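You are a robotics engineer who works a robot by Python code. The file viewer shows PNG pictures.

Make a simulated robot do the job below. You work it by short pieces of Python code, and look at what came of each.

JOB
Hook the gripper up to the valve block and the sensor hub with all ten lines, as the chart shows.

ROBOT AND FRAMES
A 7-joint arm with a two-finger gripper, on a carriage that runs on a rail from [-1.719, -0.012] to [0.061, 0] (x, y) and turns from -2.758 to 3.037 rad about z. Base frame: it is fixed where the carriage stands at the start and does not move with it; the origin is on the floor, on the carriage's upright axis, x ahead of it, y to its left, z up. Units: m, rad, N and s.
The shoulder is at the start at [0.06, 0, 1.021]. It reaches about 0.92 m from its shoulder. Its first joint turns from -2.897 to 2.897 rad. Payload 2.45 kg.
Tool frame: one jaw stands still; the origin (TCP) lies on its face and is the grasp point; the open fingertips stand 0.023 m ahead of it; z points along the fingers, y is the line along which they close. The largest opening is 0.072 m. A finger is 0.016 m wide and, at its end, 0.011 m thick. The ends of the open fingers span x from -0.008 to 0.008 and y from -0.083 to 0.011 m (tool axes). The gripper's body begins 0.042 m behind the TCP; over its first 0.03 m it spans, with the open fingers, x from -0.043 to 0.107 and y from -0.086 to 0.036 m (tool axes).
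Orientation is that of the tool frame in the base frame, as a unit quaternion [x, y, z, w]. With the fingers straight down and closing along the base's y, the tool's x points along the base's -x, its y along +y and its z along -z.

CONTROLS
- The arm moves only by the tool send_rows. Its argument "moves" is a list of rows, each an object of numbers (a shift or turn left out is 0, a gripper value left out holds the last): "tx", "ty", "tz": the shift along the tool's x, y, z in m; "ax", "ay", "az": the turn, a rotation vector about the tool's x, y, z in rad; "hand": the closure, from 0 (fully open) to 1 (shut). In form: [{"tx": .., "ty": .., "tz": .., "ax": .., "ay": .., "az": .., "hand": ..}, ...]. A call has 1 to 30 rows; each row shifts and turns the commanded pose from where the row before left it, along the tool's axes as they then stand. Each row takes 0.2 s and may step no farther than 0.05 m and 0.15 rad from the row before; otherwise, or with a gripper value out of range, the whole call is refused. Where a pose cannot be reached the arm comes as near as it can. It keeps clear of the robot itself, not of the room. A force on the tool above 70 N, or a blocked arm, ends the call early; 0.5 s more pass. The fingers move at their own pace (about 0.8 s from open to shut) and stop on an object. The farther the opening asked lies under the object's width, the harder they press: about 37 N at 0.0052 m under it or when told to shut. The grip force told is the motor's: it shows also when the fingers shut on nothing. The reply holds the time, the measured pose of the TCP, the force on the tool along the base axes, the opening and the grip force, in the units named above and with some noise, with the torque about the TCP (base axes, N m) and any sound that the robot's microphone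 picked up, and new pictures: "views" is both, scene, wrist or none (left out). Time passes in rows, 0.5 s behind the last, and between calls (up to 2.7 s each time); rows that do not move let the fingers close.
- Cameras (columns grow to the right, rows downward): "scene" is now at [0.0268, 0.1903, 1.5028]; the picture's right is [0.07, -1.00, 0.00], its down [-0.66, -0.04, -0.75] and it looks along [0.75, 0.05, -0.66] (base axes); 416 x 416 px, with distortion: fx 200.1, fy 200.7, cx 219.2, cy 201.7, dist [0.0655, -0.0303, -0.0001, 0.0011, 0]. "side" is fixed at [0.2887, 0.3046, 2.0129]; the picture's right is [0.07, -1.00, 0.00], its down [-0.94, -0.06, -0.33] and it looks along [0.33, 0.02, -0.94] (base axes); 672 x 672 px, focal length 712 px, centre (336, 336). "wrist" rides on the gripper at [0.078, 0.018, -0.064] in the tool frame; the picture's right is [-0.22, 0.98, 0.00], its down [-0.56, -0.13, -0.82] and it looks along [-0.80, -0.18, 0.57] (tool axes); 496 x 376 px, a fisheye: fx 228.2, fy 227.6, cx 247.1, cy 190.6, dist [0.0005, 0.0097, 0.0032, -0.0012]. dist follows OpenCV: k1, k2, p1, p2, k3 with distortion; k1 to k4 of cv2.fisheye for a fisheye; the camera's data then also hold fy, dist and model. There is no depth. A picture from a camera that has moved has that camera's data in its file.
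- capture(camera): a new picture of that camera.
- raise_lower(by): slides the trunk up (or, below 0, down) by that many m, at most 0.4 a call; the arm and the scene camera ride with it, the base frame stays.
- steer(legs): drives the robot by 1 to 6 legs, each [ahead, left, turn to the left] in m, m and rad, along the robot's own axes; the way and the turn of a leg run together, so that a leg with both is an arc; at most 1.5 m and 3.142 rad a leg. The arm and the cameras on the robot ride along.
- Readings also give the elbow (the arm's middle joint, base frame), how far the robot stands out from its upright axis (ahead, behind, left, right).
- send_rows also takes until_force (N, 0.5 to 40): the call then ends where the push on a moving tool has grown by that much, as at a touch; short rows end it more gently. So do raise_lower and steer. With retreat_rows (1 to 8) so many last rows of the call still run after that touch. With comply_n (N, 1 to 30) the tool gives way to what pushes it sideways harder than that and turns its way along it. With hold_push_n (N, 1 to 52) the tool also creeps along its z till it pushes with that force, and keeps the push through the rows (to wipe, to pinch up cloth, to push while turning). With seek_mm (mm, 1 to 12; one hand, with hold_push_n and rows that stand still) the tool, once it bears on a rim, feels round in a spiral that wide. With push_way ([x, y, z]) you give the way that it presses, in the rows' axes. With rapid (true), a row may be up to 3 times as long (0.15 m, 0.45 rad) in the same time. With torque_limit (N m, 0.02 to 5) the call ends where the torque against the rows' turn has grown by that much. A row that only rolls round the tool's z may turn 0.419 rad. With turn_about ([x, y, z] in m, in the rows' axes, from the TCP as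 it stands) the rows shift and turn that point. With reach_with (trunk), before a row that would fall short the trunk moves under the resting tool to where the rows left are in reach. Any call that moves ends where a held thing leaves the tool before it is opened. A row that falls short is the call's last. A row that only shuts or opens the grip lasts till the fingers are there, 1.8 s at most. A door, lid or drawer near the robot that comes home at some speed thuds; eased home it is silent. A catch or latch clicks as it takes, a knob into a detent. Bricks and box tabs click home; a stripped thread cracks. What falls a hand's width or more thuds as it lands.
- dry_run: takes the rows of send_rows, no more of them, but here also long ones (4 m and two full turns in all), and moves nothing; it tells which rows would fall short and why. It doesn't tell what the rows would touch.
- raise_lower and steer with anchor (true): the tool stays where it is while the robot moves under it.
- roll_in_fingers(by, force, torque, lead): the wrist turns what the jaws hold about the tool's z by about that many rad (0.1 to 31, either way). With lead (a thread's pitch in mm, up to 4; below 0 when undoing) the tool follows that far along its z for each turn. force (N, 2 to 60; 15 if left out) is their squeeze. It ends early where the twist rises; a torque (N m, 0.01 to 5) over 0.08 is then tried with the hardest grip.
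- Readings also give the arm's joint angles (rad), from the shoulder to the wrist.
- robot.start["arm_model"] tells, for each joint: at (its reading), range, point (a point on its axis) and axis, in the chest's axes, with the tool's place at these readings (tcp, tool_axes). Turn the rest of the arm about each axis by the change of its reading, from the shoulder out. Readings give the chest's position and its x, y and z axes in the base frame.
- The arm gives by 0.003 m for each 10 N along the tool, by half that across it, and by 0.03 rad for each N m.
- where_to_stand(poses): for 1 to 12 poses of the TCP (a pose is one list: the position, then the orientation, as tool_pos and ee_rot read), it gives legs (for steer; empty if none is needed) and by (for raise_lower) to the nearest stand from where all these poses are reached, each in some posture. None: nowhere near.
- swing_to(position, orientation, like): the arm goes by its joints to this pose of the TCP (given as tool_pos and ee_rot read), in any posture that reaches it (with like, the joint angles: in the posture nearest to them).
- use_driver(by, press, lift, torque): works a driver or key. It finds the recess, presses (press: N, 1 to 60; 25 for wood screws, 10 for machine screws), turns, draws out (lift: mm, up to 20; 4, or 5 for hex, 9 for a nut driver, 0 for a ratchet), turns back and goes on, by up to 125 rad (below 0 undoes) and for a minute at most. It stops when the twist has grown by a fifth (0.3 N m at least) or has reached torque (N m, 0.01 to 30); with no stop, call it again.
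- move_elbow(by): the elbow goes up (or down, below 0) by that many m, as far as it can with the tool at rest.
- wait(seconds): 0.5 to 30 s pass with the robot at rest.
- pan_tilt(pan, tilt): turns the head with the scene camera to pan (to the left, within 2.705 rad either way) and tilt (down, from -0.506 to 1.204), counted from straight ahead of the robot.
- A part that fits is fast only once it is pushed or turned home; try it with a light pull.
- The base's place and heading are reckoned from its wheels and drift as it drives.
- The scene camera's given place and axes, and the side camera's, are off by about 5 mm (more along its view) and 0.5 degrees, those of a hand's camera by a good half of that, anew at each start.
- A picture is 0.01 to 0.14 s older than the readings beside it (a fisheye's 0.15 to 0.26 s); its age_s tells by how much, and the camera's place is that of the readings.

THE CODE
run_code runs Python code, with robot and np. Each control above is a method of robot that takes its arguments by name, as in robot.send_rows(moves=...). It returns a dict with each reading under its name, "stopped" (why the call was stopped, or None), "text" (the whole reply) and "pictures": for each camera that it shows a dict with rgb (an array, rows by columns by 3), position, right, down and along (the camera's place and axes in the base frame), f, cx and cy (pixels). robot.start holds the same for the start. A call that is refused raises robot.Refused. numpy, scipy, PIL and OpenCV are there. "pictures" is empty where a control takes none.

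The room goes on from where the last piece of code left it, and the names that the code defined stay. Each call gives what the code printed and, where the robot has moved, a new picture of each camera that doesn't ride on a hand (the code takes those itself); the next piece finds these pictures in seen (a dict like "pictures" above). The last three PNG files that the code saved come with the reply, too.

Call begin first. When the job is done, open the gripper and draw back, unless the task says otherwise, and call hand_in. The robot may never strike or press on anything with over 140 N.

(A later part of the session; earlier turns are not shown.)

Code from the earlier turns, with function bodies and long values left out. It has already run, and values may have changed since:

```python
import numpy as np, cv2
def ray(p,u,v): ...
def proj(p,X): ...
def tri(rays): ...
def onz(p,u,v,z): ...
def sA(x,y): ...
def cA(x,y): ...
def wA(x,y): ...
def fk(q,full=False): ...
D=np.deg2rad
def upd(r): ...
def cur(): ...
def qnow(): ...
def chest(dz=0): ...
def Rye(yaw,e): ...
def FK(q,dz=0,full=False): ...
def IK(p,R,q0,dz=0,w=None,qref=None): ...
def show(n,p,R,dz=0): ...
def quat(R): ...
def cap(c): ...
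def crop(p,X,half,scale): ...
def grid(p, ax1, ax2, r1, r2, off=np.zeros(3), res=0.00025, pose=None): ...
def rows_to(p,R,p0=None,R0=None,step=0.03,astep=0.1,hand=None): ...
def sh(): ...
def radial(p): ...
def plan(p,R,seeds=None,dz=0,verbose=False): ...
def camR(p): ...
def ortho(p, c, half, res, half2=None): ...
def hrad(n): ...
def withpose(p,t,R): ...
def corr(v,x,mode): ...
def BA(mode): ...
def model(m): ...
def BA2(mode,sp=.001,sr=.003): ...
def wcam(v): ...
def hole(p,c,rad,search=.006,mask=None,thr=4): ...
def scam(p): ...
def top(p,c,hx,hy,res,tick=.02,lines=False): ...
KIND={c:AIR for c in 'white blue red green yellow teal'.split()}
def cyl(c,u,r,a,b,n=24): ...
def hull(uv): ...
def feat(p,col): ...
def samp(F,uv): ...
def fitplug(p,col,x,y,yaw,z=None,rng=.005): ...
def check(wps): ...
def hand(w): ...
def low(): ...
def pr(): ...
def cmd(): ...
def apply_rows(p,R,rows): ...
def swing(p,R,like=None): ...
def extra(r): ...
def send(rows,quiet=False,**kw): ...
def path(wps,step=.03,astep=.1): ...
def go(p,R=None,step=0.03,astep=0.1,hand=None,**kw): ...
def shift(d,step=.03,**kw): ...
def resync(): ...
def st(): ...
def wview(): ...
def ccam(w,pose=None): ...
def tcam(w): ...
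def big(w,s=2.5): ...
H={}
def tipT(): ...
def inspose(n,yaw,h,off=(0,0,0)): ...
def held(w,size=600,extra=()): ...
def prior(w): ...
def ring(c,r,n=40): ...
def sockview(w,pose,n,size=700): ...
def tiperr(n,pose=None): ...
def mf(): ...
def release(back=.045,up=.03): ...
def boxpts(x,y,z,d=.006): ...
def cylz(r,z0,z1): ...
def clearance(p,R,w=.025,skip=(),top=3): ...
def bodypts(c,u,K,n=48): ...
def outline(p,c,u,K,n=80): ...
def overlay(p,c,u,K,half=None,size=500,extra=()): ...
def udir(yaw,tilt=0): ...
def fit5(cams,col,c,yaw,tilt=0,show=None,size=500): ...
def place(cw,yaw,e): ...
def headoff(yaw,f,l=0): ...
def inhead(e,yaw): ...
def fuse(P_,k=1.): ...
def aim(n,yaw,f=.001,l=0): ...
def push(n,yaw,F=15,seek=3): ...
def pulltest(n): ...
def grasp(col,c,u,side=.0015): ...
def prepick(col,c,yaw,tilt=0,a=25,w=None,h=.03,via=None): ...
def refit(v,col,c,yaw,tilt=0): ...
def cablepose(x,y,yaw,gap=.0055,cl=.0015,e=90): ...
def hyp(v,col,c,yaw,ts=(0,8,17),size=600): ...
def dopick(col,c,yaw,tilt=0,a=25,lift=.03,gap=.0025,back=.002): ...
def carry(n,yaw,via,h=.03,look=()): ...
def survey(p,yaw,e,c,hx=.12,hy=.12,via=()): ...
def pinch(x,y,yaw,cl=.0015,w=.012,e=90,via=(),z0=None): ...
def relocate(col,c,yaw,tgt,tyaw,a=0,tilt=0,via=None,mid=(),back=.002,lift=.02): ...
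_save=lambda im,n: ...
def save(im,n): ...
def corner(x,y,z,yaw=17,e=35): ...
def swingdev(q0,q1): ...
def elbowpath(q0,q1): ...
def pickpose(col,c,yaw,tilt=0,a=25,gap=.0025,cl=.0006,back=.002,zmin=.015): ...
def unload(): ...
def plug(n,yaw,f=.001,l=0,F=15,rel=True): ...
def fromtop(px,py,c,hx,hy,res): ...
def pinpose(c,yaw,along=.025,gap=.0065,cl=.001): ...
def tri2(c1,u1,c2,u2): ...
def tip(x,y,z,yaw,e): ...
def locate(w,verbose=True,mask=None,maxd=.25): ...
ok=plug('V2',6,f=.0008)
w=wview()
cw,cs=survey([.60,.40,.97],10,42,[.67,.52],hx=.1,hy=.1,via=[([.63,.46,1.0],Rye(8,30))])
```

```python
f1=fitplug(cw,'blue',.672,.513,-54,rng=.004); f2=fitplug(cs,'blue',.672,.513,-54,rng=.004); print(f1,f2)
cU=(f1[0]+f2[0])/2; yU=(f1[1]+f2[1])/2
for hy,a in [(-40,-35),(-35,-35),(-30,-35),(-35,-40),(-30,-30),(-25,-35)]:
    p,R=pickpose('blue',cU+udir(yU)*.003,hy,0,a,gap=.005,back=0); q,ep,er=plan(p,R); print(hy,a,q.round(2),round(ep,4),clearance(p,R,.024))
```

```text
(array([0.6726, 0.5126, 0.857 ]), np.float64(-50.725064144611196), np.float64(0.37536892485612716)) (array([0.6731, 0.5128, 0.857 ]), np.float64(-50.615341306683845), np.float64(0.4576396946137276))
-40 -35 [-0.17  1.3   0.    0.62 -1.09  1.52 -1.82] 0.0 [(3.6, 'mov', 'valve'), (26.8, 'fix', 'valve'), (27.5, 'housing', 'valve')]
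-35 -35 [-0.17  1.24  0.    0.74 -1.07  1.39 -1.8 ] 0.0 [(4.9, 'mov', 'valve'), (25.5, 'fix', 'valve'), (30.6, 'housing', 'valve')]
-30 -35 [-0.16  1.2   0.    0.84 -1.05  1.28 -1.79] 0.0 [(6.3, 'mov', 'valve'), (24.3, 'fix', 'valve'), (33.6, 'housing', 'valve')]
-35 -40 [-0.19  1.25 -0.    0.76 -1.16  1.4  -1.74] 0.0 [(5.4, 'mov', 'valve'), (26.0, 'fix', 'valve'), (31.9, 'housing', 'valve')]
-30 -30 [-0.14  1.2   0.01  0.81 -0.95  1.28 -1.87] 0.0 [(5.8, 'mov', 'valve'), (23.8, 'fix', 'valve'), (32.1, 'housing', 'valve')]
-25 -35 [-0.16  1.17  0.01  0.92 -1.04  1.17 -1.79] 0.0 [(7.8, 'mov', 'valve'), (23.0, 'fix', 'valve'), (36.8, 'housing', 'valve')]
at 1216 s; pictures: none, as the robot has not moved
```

```python
gU=cU+udir(yU)*.004
p,R=pickpose('blue',gU,-32,0,-35,gap=.005,back=0,cl=.001); print(clearance(p,R,.024))
wps=[([.61,.49,.98],Rye(-15,52)),(p-R[:,2]*.05,R),(p-R[:,2]*.025,R)]
if check(wps):
    rows=path(wps,.02,.08)
    for k in rows: k['hand']=hand(.024)
    send(rows); resync(); v=wview(); st()
    c2,yw=refit(v,'blue',cU,yU)
    save(np.hstack([big(v,2),overlay(ccam(v),c2,udir(yw),KIND['blue'],size=752)]),'b.png')
```

```text
[(6.6, 'mov', 'valve'), (25.6, 'fix', 'valve'), (33.4, 'housing', 'valve')]
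every row is in reach
cmd [0.6415 0.5197 0.8949] err [-0.4 -0.6  1. ] q [-0.53  1.4  -1.2   0.83 -2.13 -1.33  1.54] F [0.1, 0.4, -0.6] open 0.0246 0.1 elb [0.28 0.4  1.08] ch 1.0243
refit [-0.   0.4  0. ] -50.9 0.531
at 1220 s; pictures: scene, side, b.png
```

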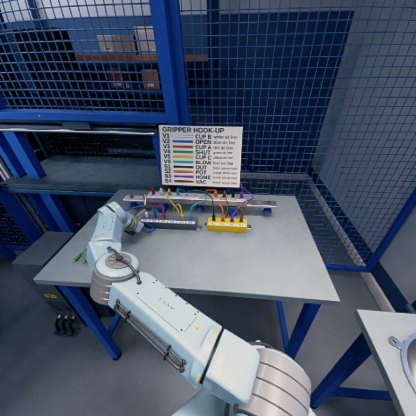

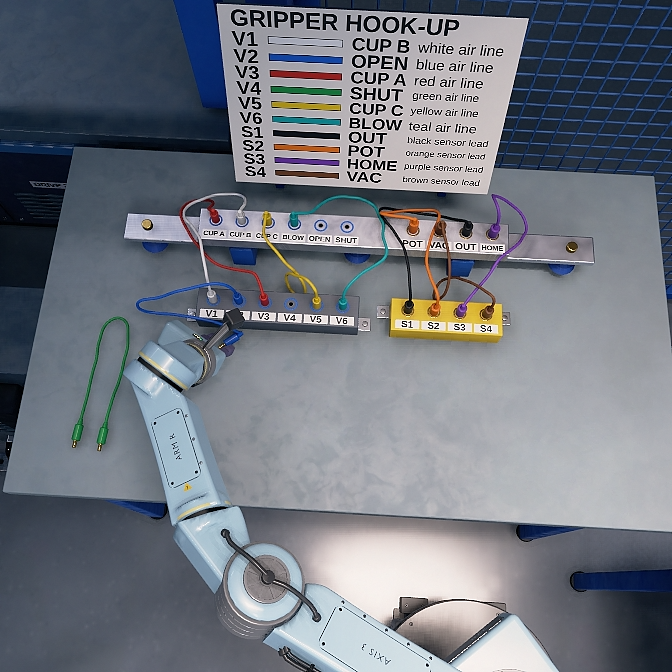

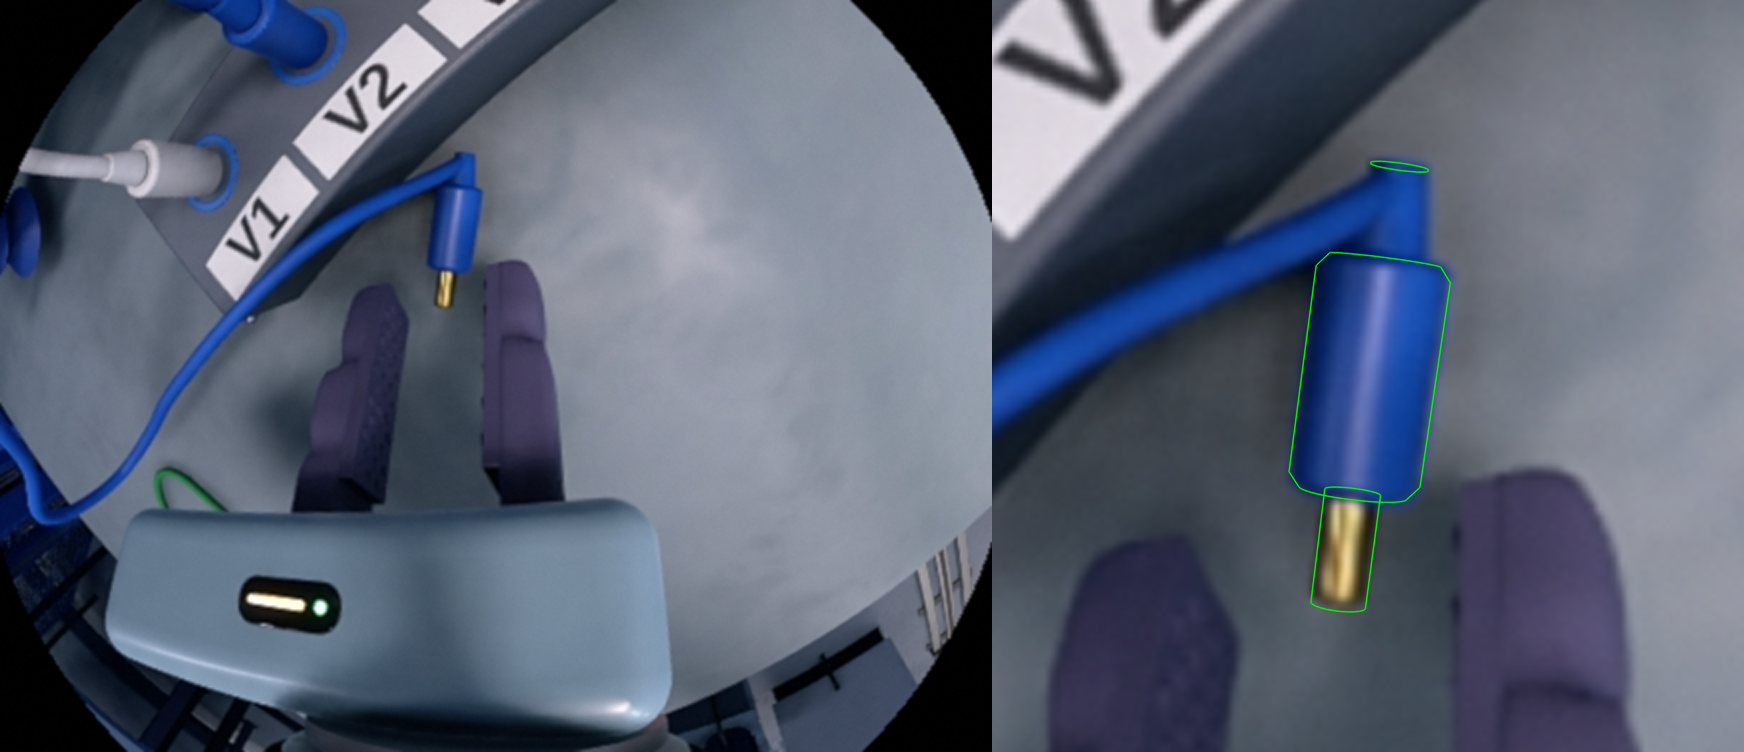

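```python
p,R=pickpose('blue',c2+udir(yw)*.005,-32,0,-35,gap=.005,back=0,cl=.001)
r=go(p,R,step=.003,until_force=4); st(); w0=wview()
if not r['stopped'] or cmd()[0][2]-p[2]<.002:
    p,R=cmd(); go(p+R@[0,-.003,0]); send([{'hand':1.}]); r=send([{},{}]); print(r['opening'],r['grip_force'],r['wrist_force'])
    shift([-.012,0,.012],step=.004); w1=wview()
    save(np.hstack([big(w0,2),big(w1,2)]),'b.png')
```

```text
cmd [0.653  0.5133 0.8744] err [-0.8 -0.1  0.2] q [-0.5   1.44 -1.2   0.81 -2.13 -1.3   1.54] F [0.1, 0.3, -0.2] open 0.0246 0.1 elb [0.29 0.4  1.07] ch 1.0243
0.0127 36.8 [0.8, 0.4, -0.3]
at 1226 s; pictures: scene, side, b.png
```

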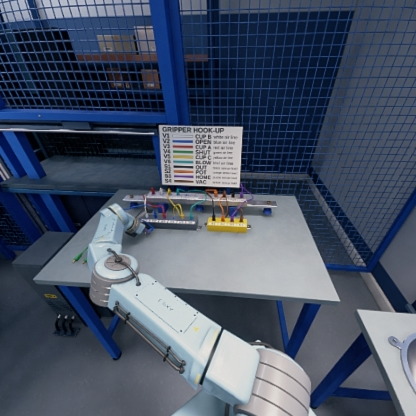

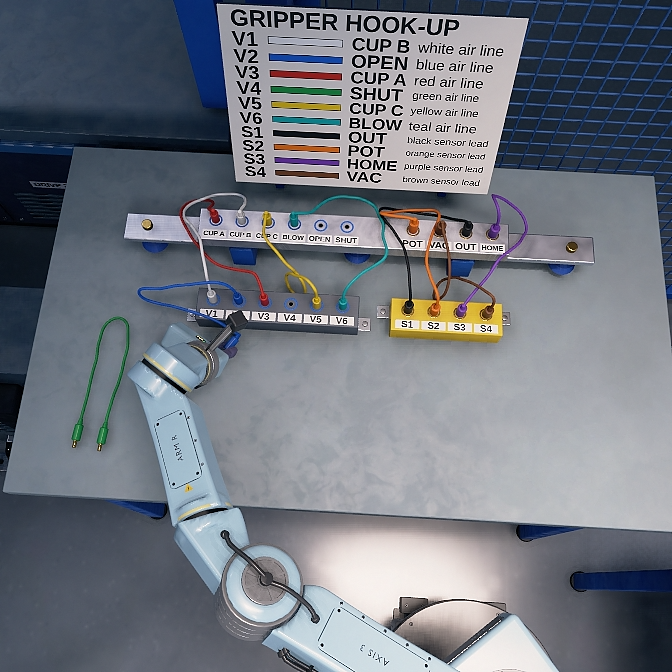

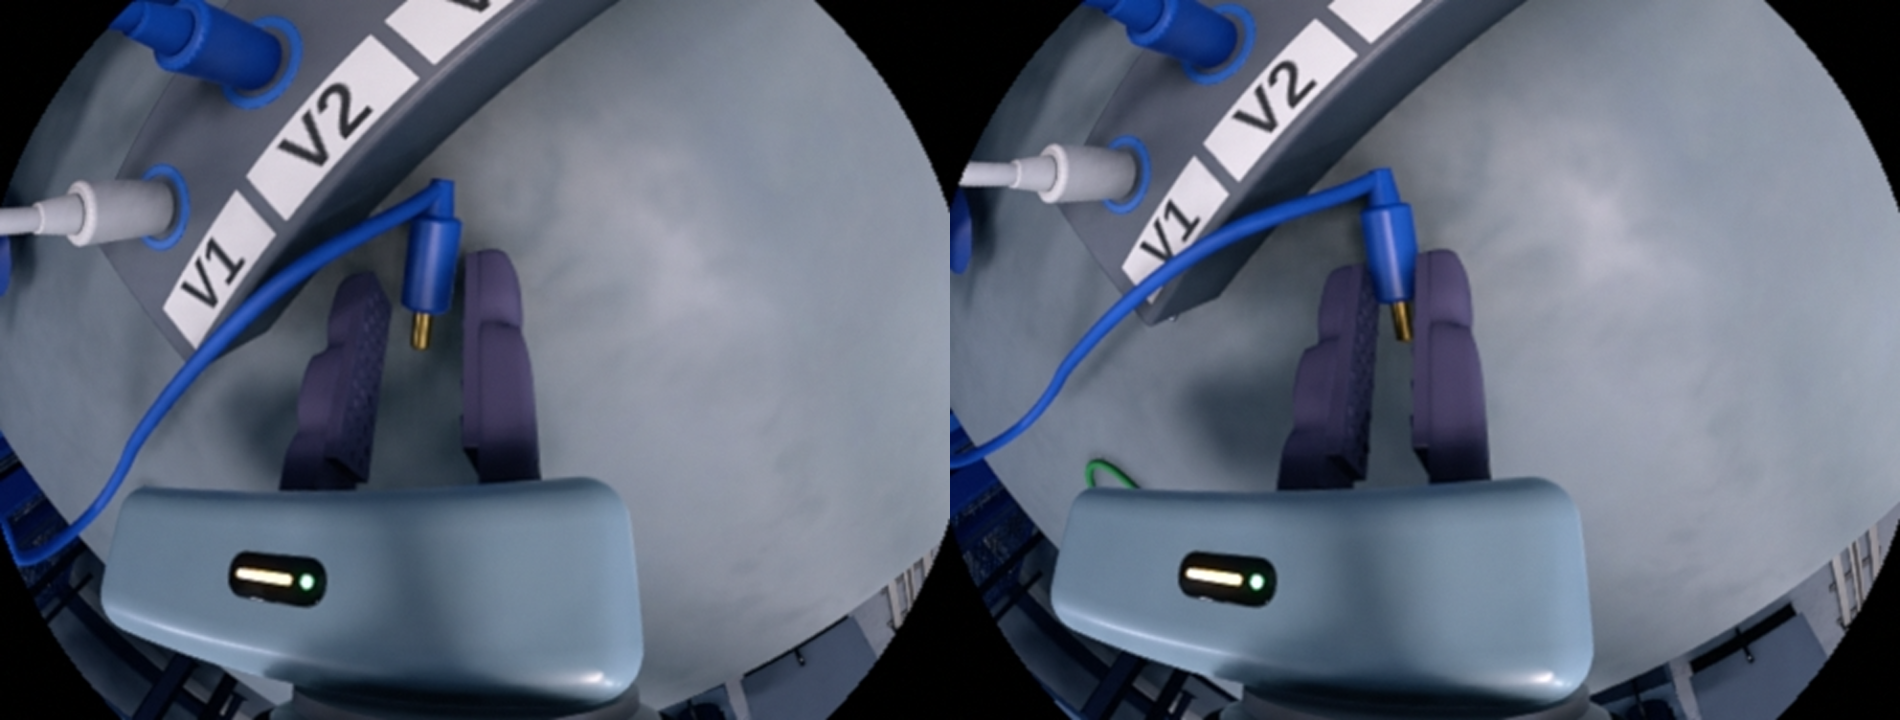

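```python
p0,R0=pickpose('blue',c2+udir(yw)*.005,-32,0,-35,gap=.002,back=0,cl=.001); gT=R0.T@(c2+udir(yw)*.005-p0); gT[1]=-.007
def pl(x,y,z,yw_,e=55):
    R=Rye(yw_,e); return np.array([x,y,z])-R@gT,R
wps=[pl(.61,.47,.885,-15),pl(.535,.385,.875,18)]
if check(wps):
    send(path(wps,.015,.07)); st(); r=go(*pl(.535,.385,.8575,18),step=.002,until_force=3); st()
    send([{'hand':hand(.024)}]); p,R=cmd(); go(p+R@[0,.004,0]); p,R=cmd(); go(p-R[:,2]*.04,step=.008)
    v=wview(); cU,yU,sc=fitplug(ccam(v),'blue',.54,.387,18,rng=.008); print(cU,yU,sc)
    save(np.hstack([big(v,2),overlay(ccam(v),cU,udir(yU),KIND['blue'],size=752)]),'b.png')
```

```text
every row is in reach
cmd [0.5256 0.3746 0.8924] err [-0.2  0.3 -0.3] q [-0.21  0.66 -0.18  2.07 -2.35  0.24 -0.48] F [0.6, 0.2, -0.4] open 0.0127 36.7 elb [0.28 0.25 1.32] ch 1.0243
cmd [0.5256 0.3746 0.8749] err [-0.1 -0.5  0.4] q [-0.17  0.7  -0.13  2.07 -2.4   0.3  -0.46] F [0.0, 0.0, 0.0] open 0.0127 37.4 elb [0.3  0.26 1.31] ch 1.0243
[0.5326 0.3845 0.857 ] 24.41139509407947 0.00212786684643418
at 1235 s; pictures: scene, side, b.png
```

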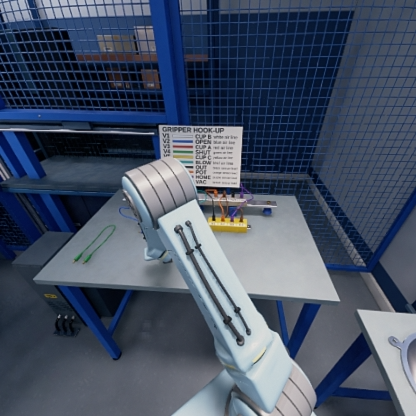

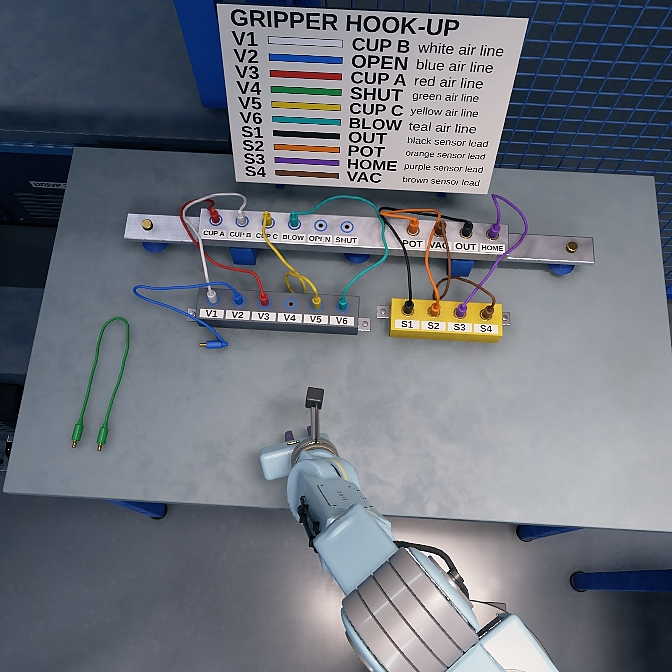

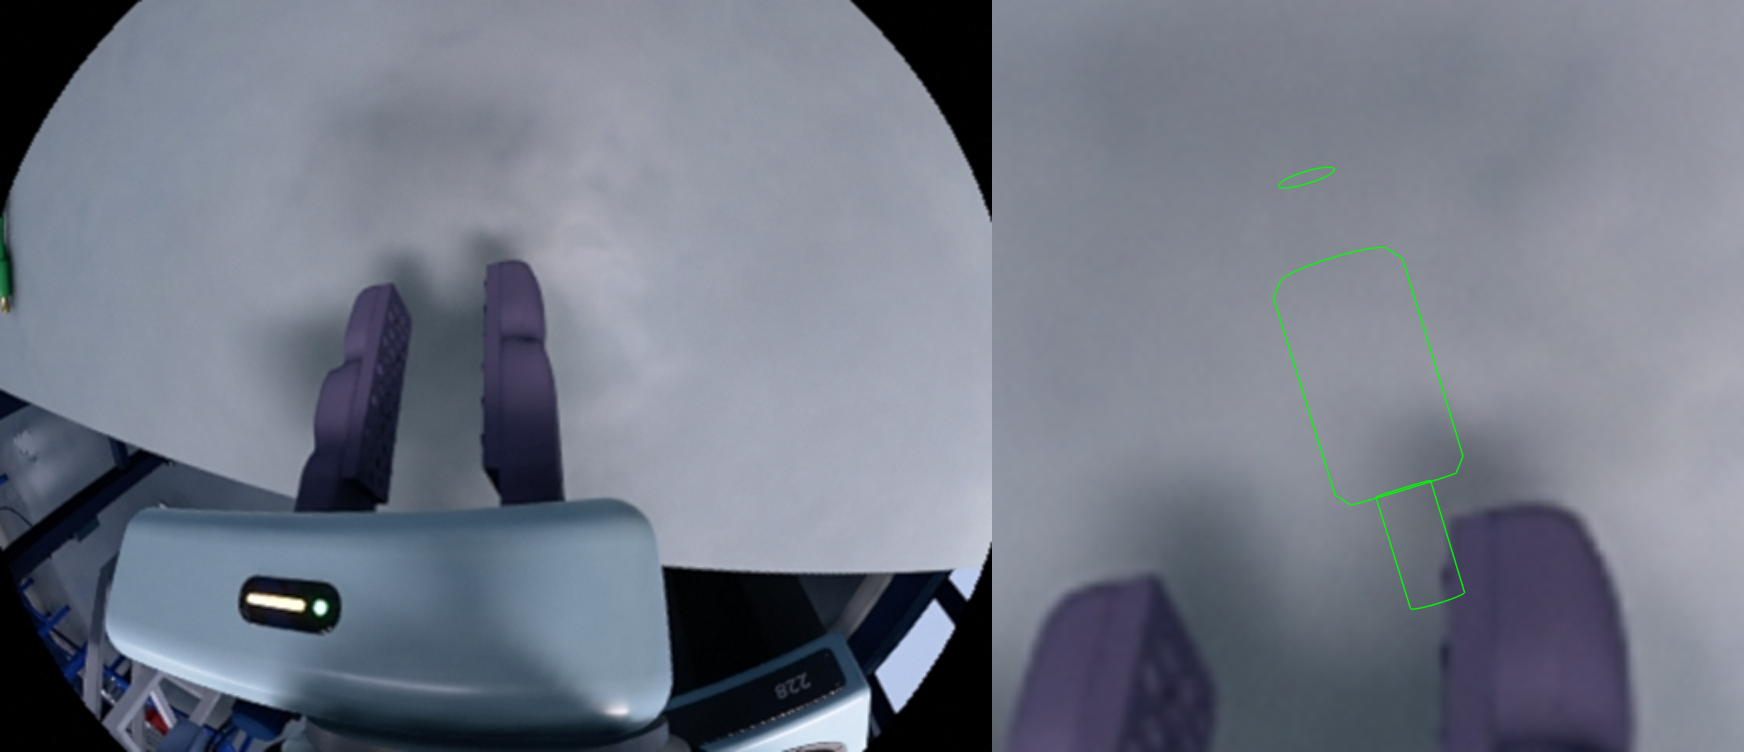

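```python
cw,cs=survey([.60,.44,.965],8,42,[.68,.57],hx=.12,hy=.12,via=[([.53,.39,.97],Rye(15,52))])
c0=onz(cs,213,344.5,.857); f1=fitplug(cw,'blue',c0[0],c0[1],-90,rng=.005); f2=fitplug(cs,'blue',c0[0],c0[1],-90,rng=.005); print(f1,f2)
cU=(f1[0]+f2[0])/2; yU=(f1[1]+f2[1])/2
for hy,a in [(-90,18),(-80,10),(-70,0),(-60,-10),(-50,-20),(-40,-25),(-30,-30)]:
    p,R=pickpose('blue',cU,hy,0,a,gap=.005,back=0); q,ep,er=plan(p,R); print(hy,a,q.round(2),round(ep,4),clearance(p,R,.024))
```

```text
every row is in reach
cmd [0.6   0.44  0.965] err [ 0.1 -1.1  2.9] q [-0.72  0.92 -0.94  1.75 -1.97 -0.16 -0.23] F [0.1, -0.1, 0.4] open 0.0235 0.0 elb [0.19 0.37 1.25] ch 1.0245
(array([0.6628, 0.5399, 0.857 ]), np.float64(-83.67238990206795), np.float64(0.34078780203901593)) (array([0.6628, 0.5411, 0.857 ]), np.float64(-83.70000894494308), np.float64(0.4723552667037504))
-90 18 [ 0.    1.19 -0.02  0.8  -2.51 -1.15  2.41] 0.0 [(-5.9, 'housing', 'V2'), (-5.4, 'housing', 'V1'), (9.2, 'mov', 'valve')]
-80 10 [-0.02  1.29 -0.02  0.53 -2.54 -1.46  2.47] 0.0 [(-5.6, 'housing', 'V1'), (4.9, 'housing', 'V2'), (7.2, 'mov', 'valve')]
-70 0 [-0.04  1.44  0.12  0.21 -0.67  1.78 -1.72] 0.0043 [(-7.2, 'housing', 'V1'), (7.9, 'mov', 'valve'), (20.8, 'mov', 'tab4')]
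-60 -10 [-0.08  1.44  0.14  0.21 -0.88  1.82 -1.86] 0.0083 [(8.0, 'mov', 'valve'), (9.0, 'housing', 'V1'), (20.6, 'mov', 'tab4')]
-50 -20 [-0.13  1.45  0.08  0.21 -1.    1.82 -1.98] 0.0067 [(9.1, 'mov', 'valve'), (21.5, 'mov', 'tab4'), (31.0, 'housing', 'valve')]
-40 -25 [-0.16  1.42  0.01  0.3  -0.98  1.72 -2.06] 0.0 [(11.2, 'mov', 'valve'), (21.6, 'mov', 'tab4'), (34.3, 'fix', 'valve')]
-30 -30 [-0.17  1.27  0.01  0.66 -0.97  1.39 -1.93] 0.0 [(14.0, 'mov', 'valve'), (20.7, 'mov', 'tab4'), (32.0, 'fix', 'valve')]
at 1238 s; pictures: scene, side, c.png, b.png
```

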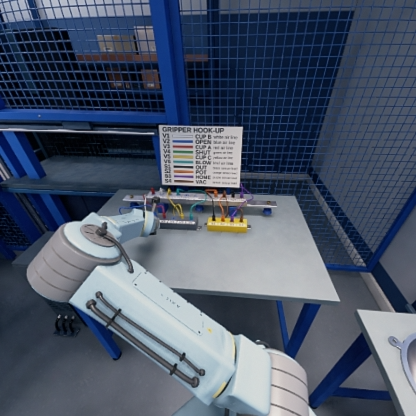

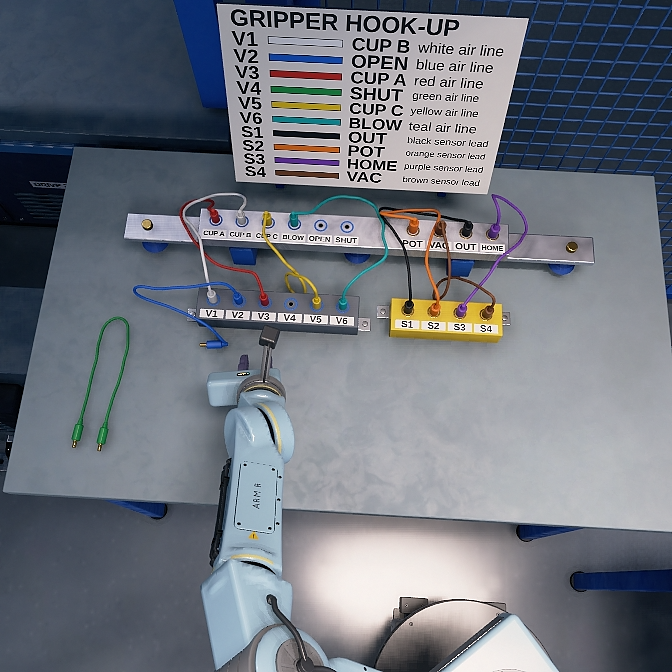

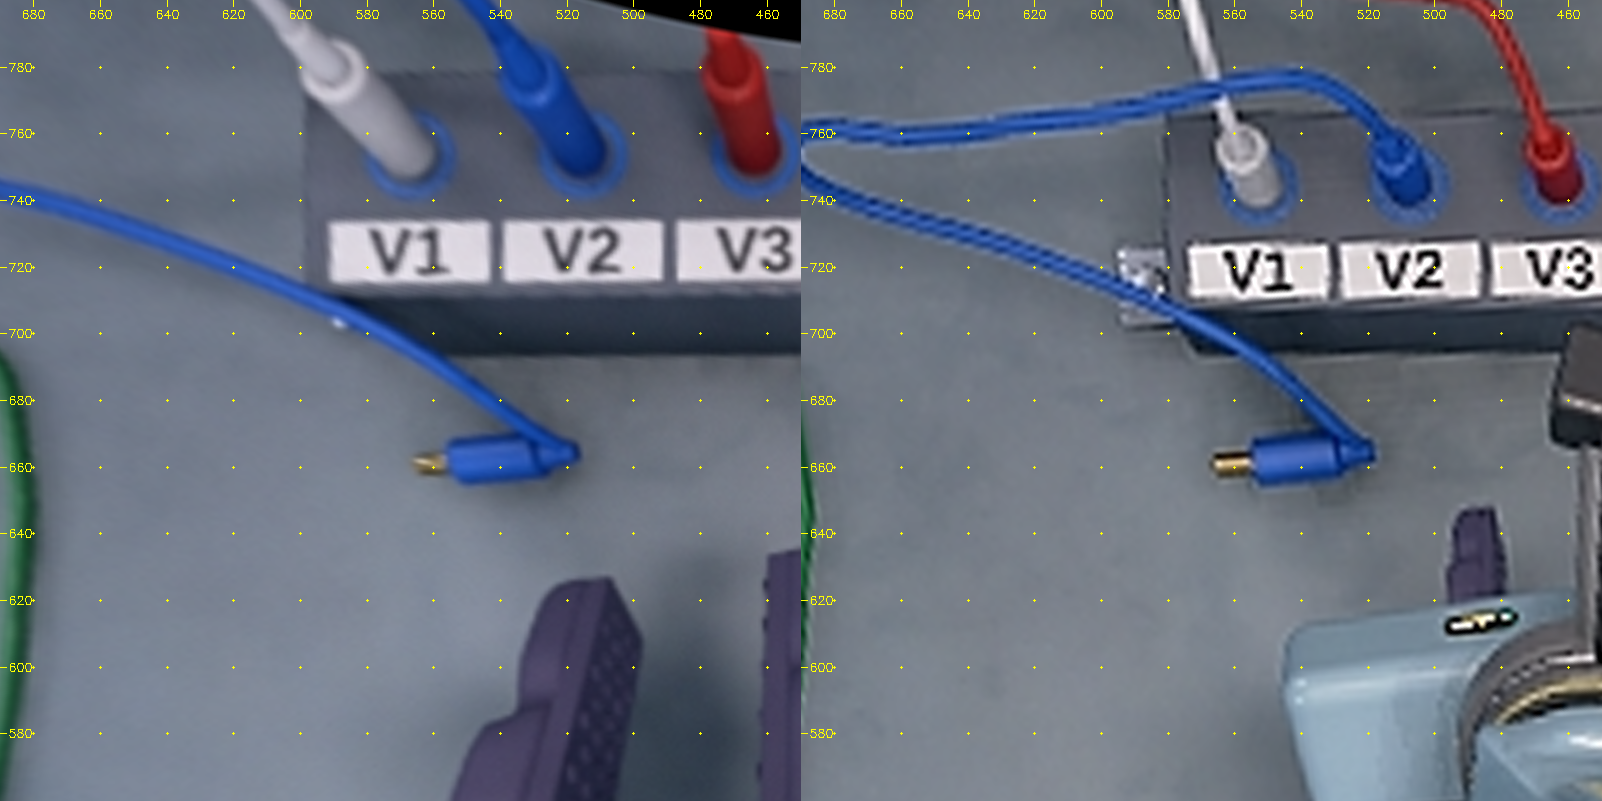

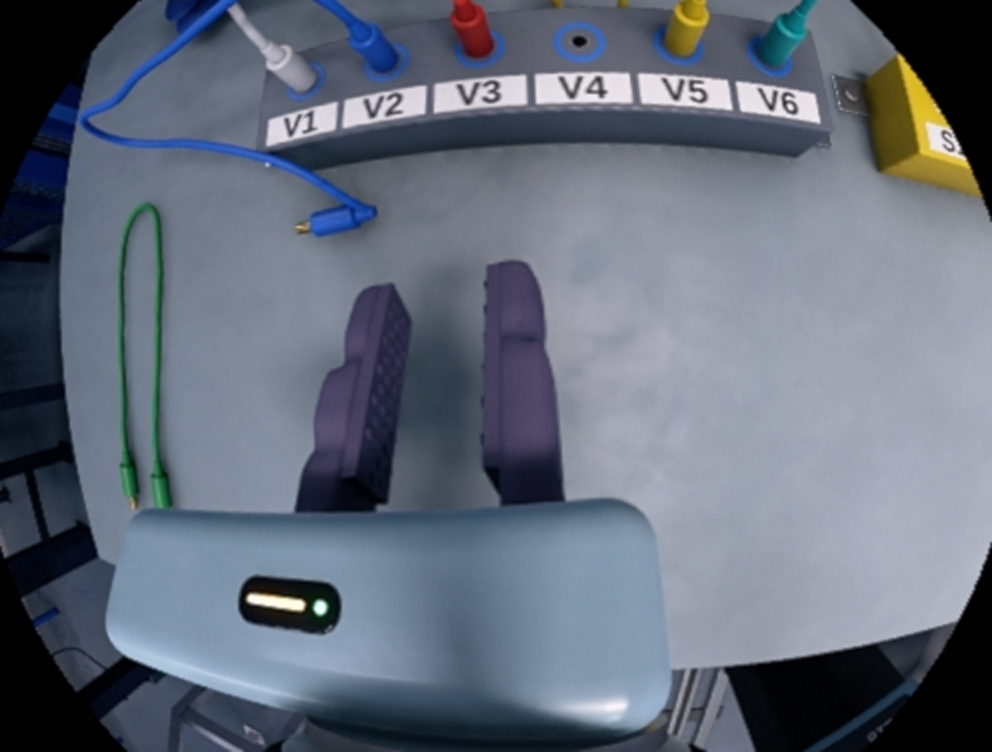

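```python
hy=-35; hh=np.array([np.cos(D(hy)),np.sin(D(hy)),0]); ll=np.array([-hh[1],hh[0],0])
pin=cU+udir(yU)*.0188
p,R=pickpose('blue',pin,hy,0,-35,gap=.015,back=0,cl=.001); print(clearance(p,R,.032), plan(p,R))
wps=[([.60,.51,.97],Rye(-18,52)),(p-R[:,2]*.055,R),(p-R[:,2]*.022,R)]
if check(wps):
    rows=path(wps,.02,.08)
    for k in rows: k['hand']=hand(.032)
    send(rows); resync(); v=wview(); st()
    c2,yw=refit(v,'blue',cU,yU)
    save(np.hstack([big(v,2),overlay(ccam(v),c2,udir(yw),KIND['blue'],size=752)]),'b.png')
```

```text
[(16.0, 'mov', 'tab4'), (16.5, 'mov', 'valve'), (39.1, 'motor', 'table')] (array([-0.2162,  1.348 ,  0.0046,  0.5058, -1.0986,  1.5594, -1.9082]), np.float64(1.0158677726042175e-06), np.float64(5.321559817127065e-06))
every row is in reach
cmd [0.6278 0.5554 0.8925] err [-0.6  0.5 -1. ] q [-0.46  1.47 -1.25  0.53 -2.02 -1.59  1.82] F [0.2, 0.0, -0.2] open 0.0313 0.1 elb [0.31 0.39 1.05] ch 1.0245
refit [0.9 0.2 0. ] -84.6 0.505
at 1242 s; pictures: scene, side, b.png
```

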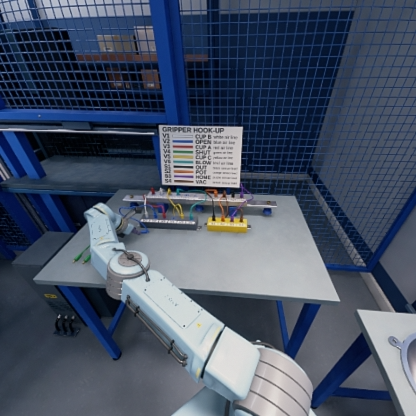

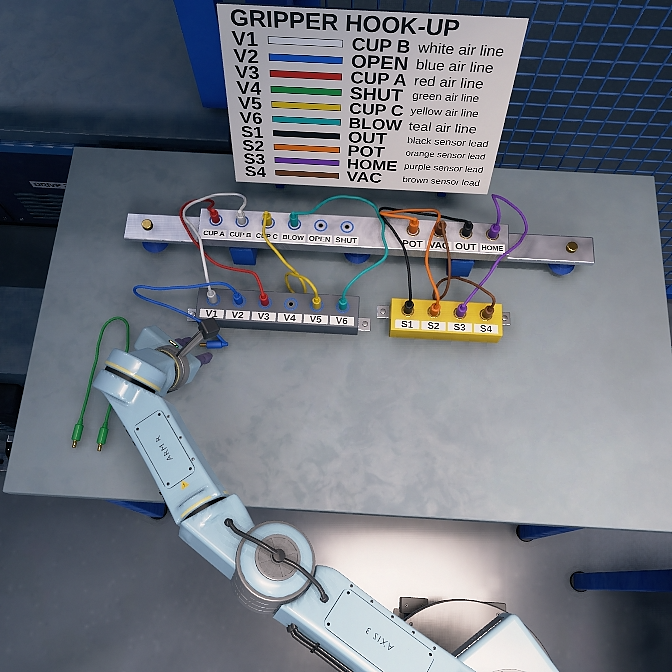

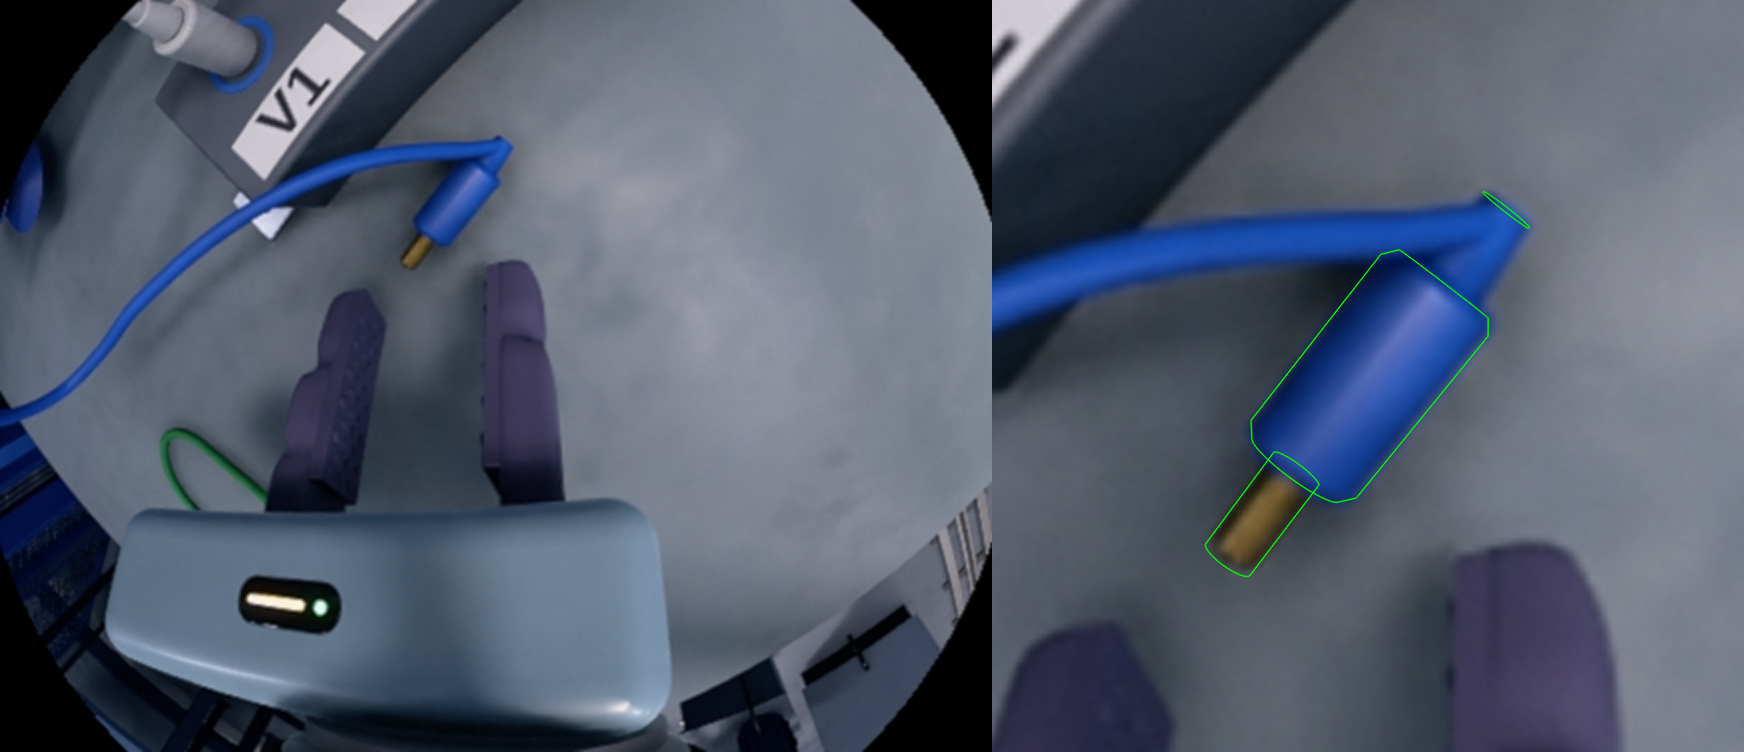

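```python
p,R=pickpose('blue',c2+udir(yw)*.0188,hy,0,-35,gap=.015,back=0,cl=.0012)
r=go(p,R,step=.003,until_force=4); st(); ws=[wview()]
if not r['stopped']:
    for d in ([-.012,-.006,0],[-.007,-.010,0],[-.003,-.010,0]):
        r=shift(d,step=.002,until_force=4); ws.append(wview())
        if r['stopped']: break
    st()
save(np.vstack([np.hstack([big(x,1.7) for x in ws[:2]]),np.hstack([big(x,1.7) for x in ws[2:]])]),'b.png')
```

```text
cmd [0.6391 0.5485 0.8746] err [-0.5 -0.2  0.8] q [-0.43  1.5  -1.25  0.51 -2.02 -1.57  1.81] F [0.0, -0.8, 0.5] open 0.0313 0.1 elb [0.32 0.39 1.04] ch 1.0245
cmd [0.6171 0.5225 0.8746] err [-0.   1.1  0.6] q [-0.6   1.46 -1.29  0.9  -2.03 -1.36  1.58] F [0.1, -0.1, 0.1] open 0.0313 0.1 elb [0.26 0.42 1.06] ch 1.0245
at 1251 s; pictures: scene, side, b.png
```

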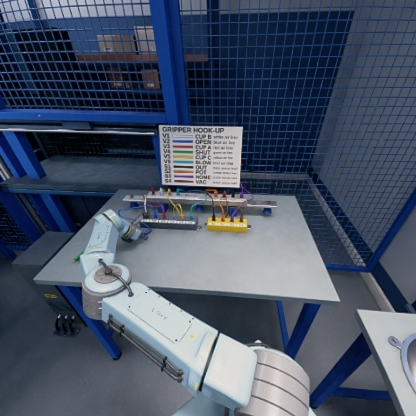

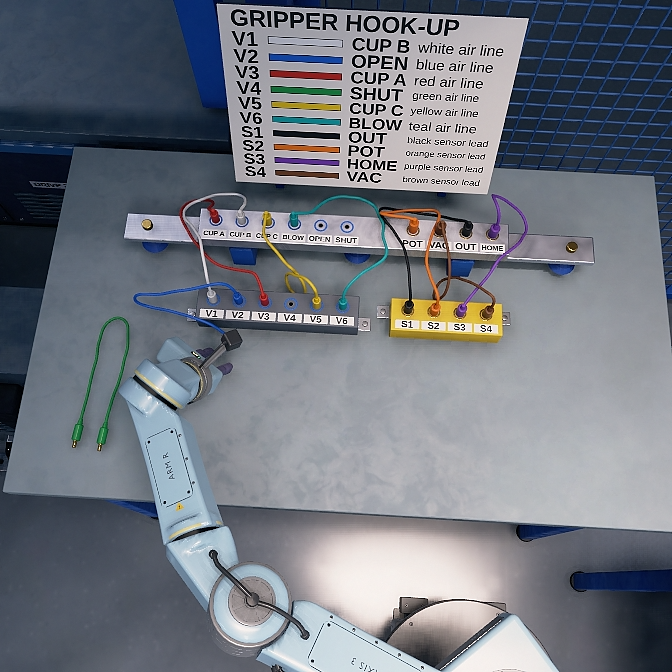

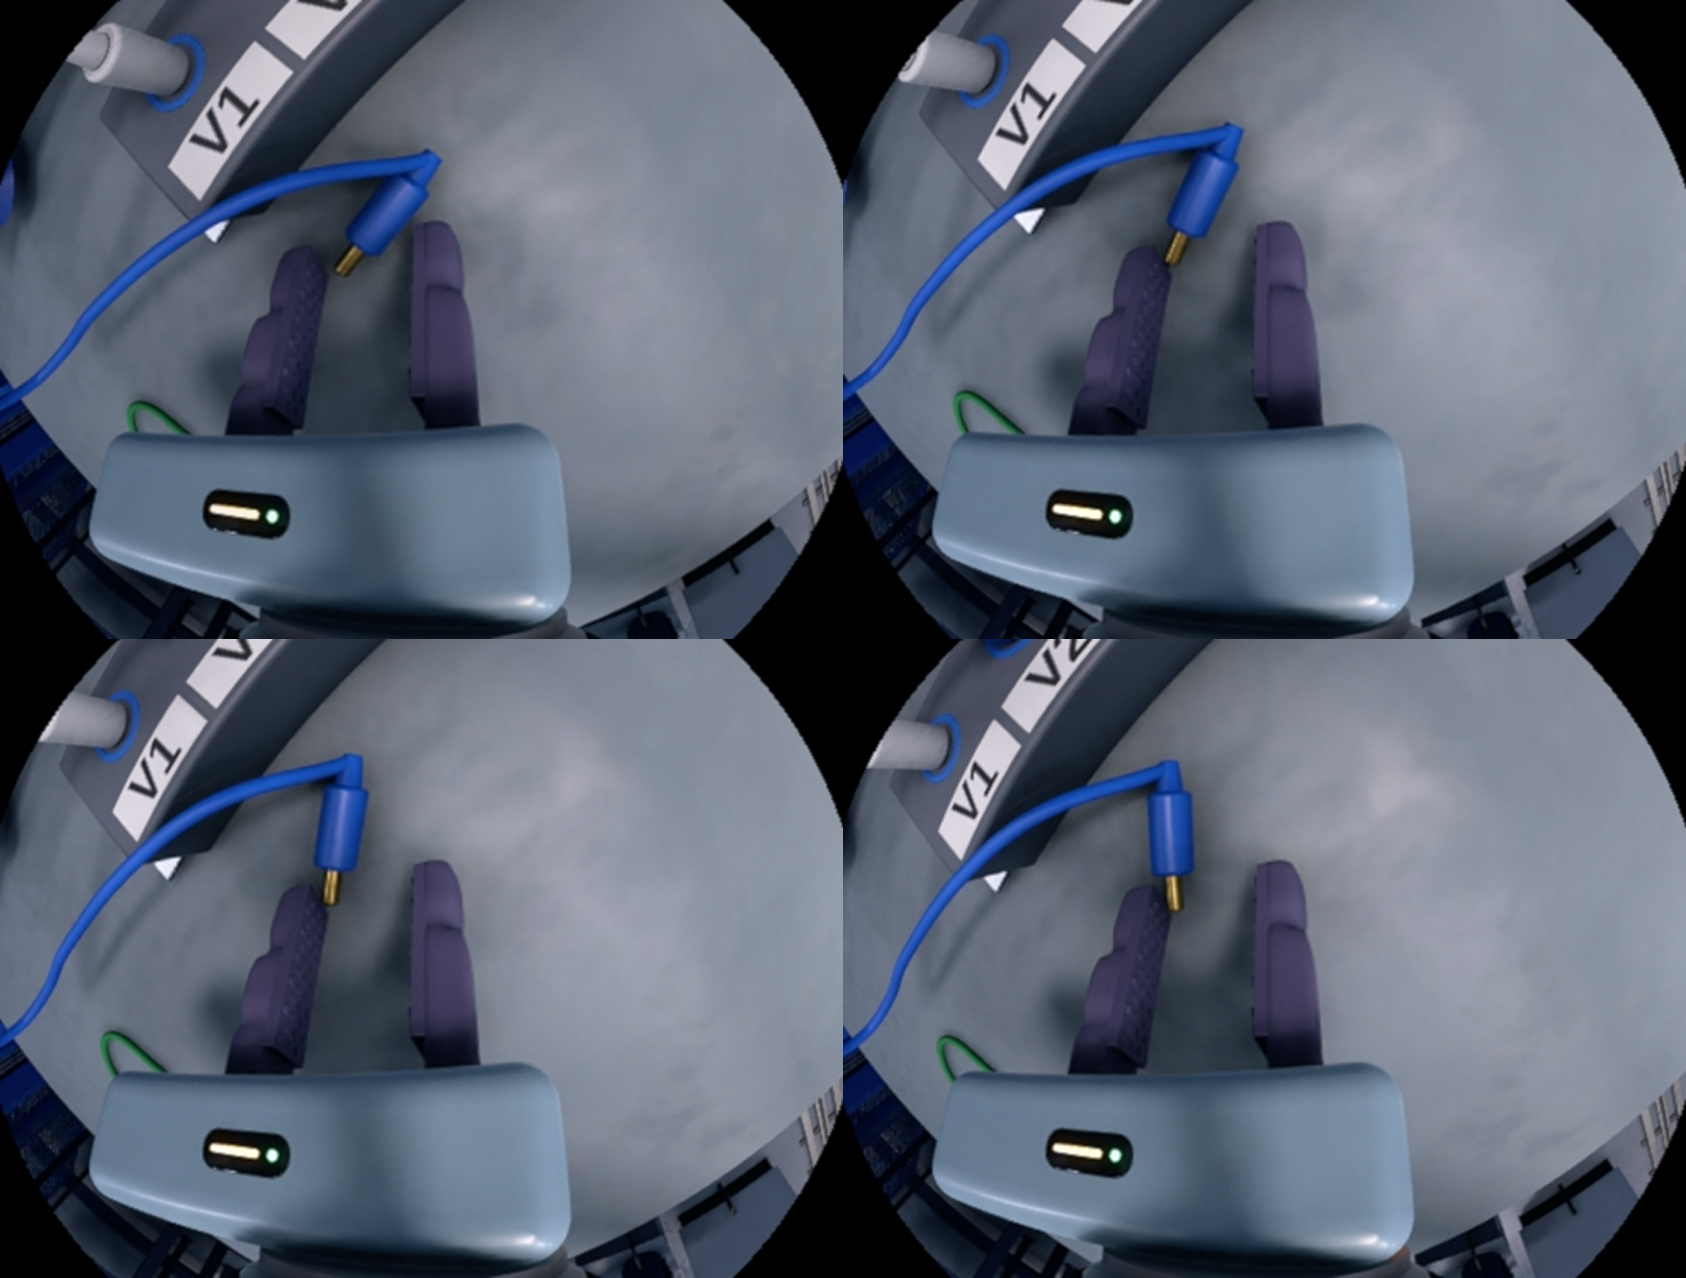

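```python
v=ws[-1]; cv_=ccam(v); c0=onz(cv_,(1171-843)/1.7,(830-639)/1.7,.857); cU,yU,sc=fitplug(cv_,'blue',c0[0],c0[1],-42,rng=.003); print(cU,yU,sc)
gU=cU+udir(yU)*.003
p,R=pickpose('blue',gU,hy,0,-35,gap=.012,back=0,cl=.0012); p0,_=cmd(); d=R.T@(p-p0); print(d,clearance(p,R,.032))
go(p0+R@[0,d[1],0],step=.002); r=go(p,R,step=.002,until_force=4); w0=wview()
send([{'hand':hand(.024)}]); go(p+R@[0,-.0095,0],step=.002); send([{'hand':1.}]); r=send([{},{}]); print(r['opening'],r['grip_force'],r['wrist_force'])
p1,R1=cmd(); gT=R1.T@(gU-p1); gT[1]=-.007; print(gT)
shift([-.008,0,.008],step=.004); w1=wview()
save(np.hstack([big(w0,2),big(w1,2)]),'b.png')
```

```text
[0.6586 0.5238 0.857 ] -44.63849086539465 0.6179554303507466
[ 0.0147 -0.0063  0.0103] [(19.1, 'mov', 'valve'), (35.7, 'mov', 'tab4'), (39.3, 'motor', 'table')]
0.0124 36.4 [0.8, -0.1, 0.3]
[-0.     -0.007   0.0215]
at 1260 s; pictures: scene, side, b.png
```

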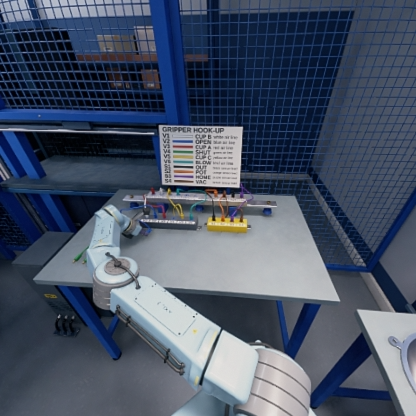

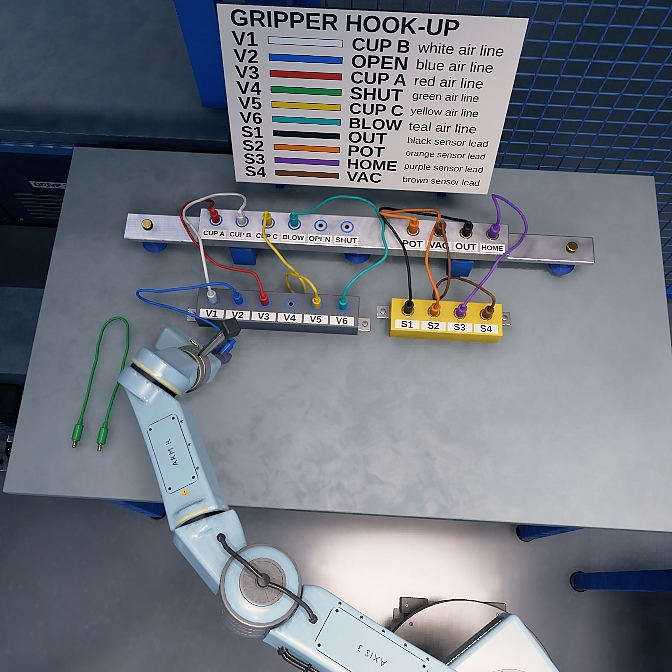

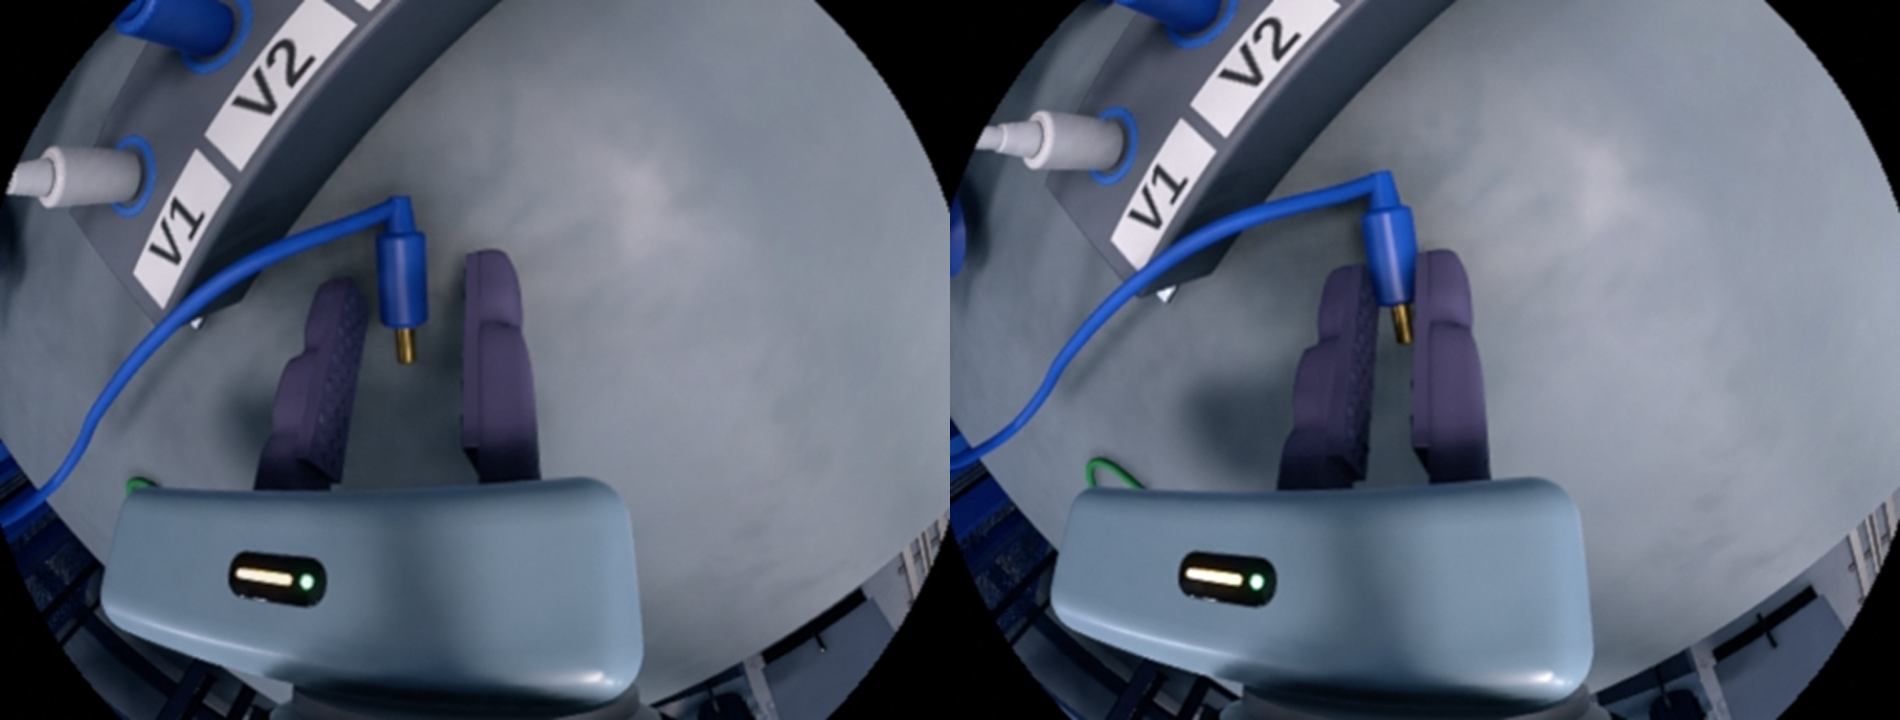

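```python
tg=np.array([.608,.505,.857]); ty=-42
print(clearance(*pickpose('blue',tg,ty,0,19),.018))
wps=[pl(tg[0],tg[1],.865,ty)]
if check(wps):
    send(path(wps,.01,.05)); r=go(*pl(tg[0],tg[1],.8569,ty),step=.002,until_force=3); st(); w0=wview()
    r=send([{'hand':hand(.0155)}]); print(r['opening'],r['grip_force']); w1=wview(); robot.wait(seconds=1.5); w2=wview()
    cU,yU,sc=fitplug(ccam(w2),'blue',tg[0]+.002,tg[1]-.002,ty,rng=.004); print(cU,yU,sc)
    save(np.hstack([big(x,1.3) for x in (w0,w1,w2)]),'b.png')
```

```text
[(11.0, 'cam', 'valve'), (20.3, 'housing', 'valve'), (33.3, 'housing', 'V2')]
every row is in reach
cmd [0.5941 0.5081 0.8745] err [-0.  -0.9 -0.3] q [-0.65  1.44 -1.3   1.   -2.02 -1.4   1.68] F [0.7, 0.4, 0.9] open 0.0124 36.9 elb [0.23 0.42 1.06] ch 1.0245
0.0155 0.8
[0.6166 0.5014 0.857 ] -29.50356286715716 0.5814179422388369
at 1266 s; pictures: scene, side, b.png
```

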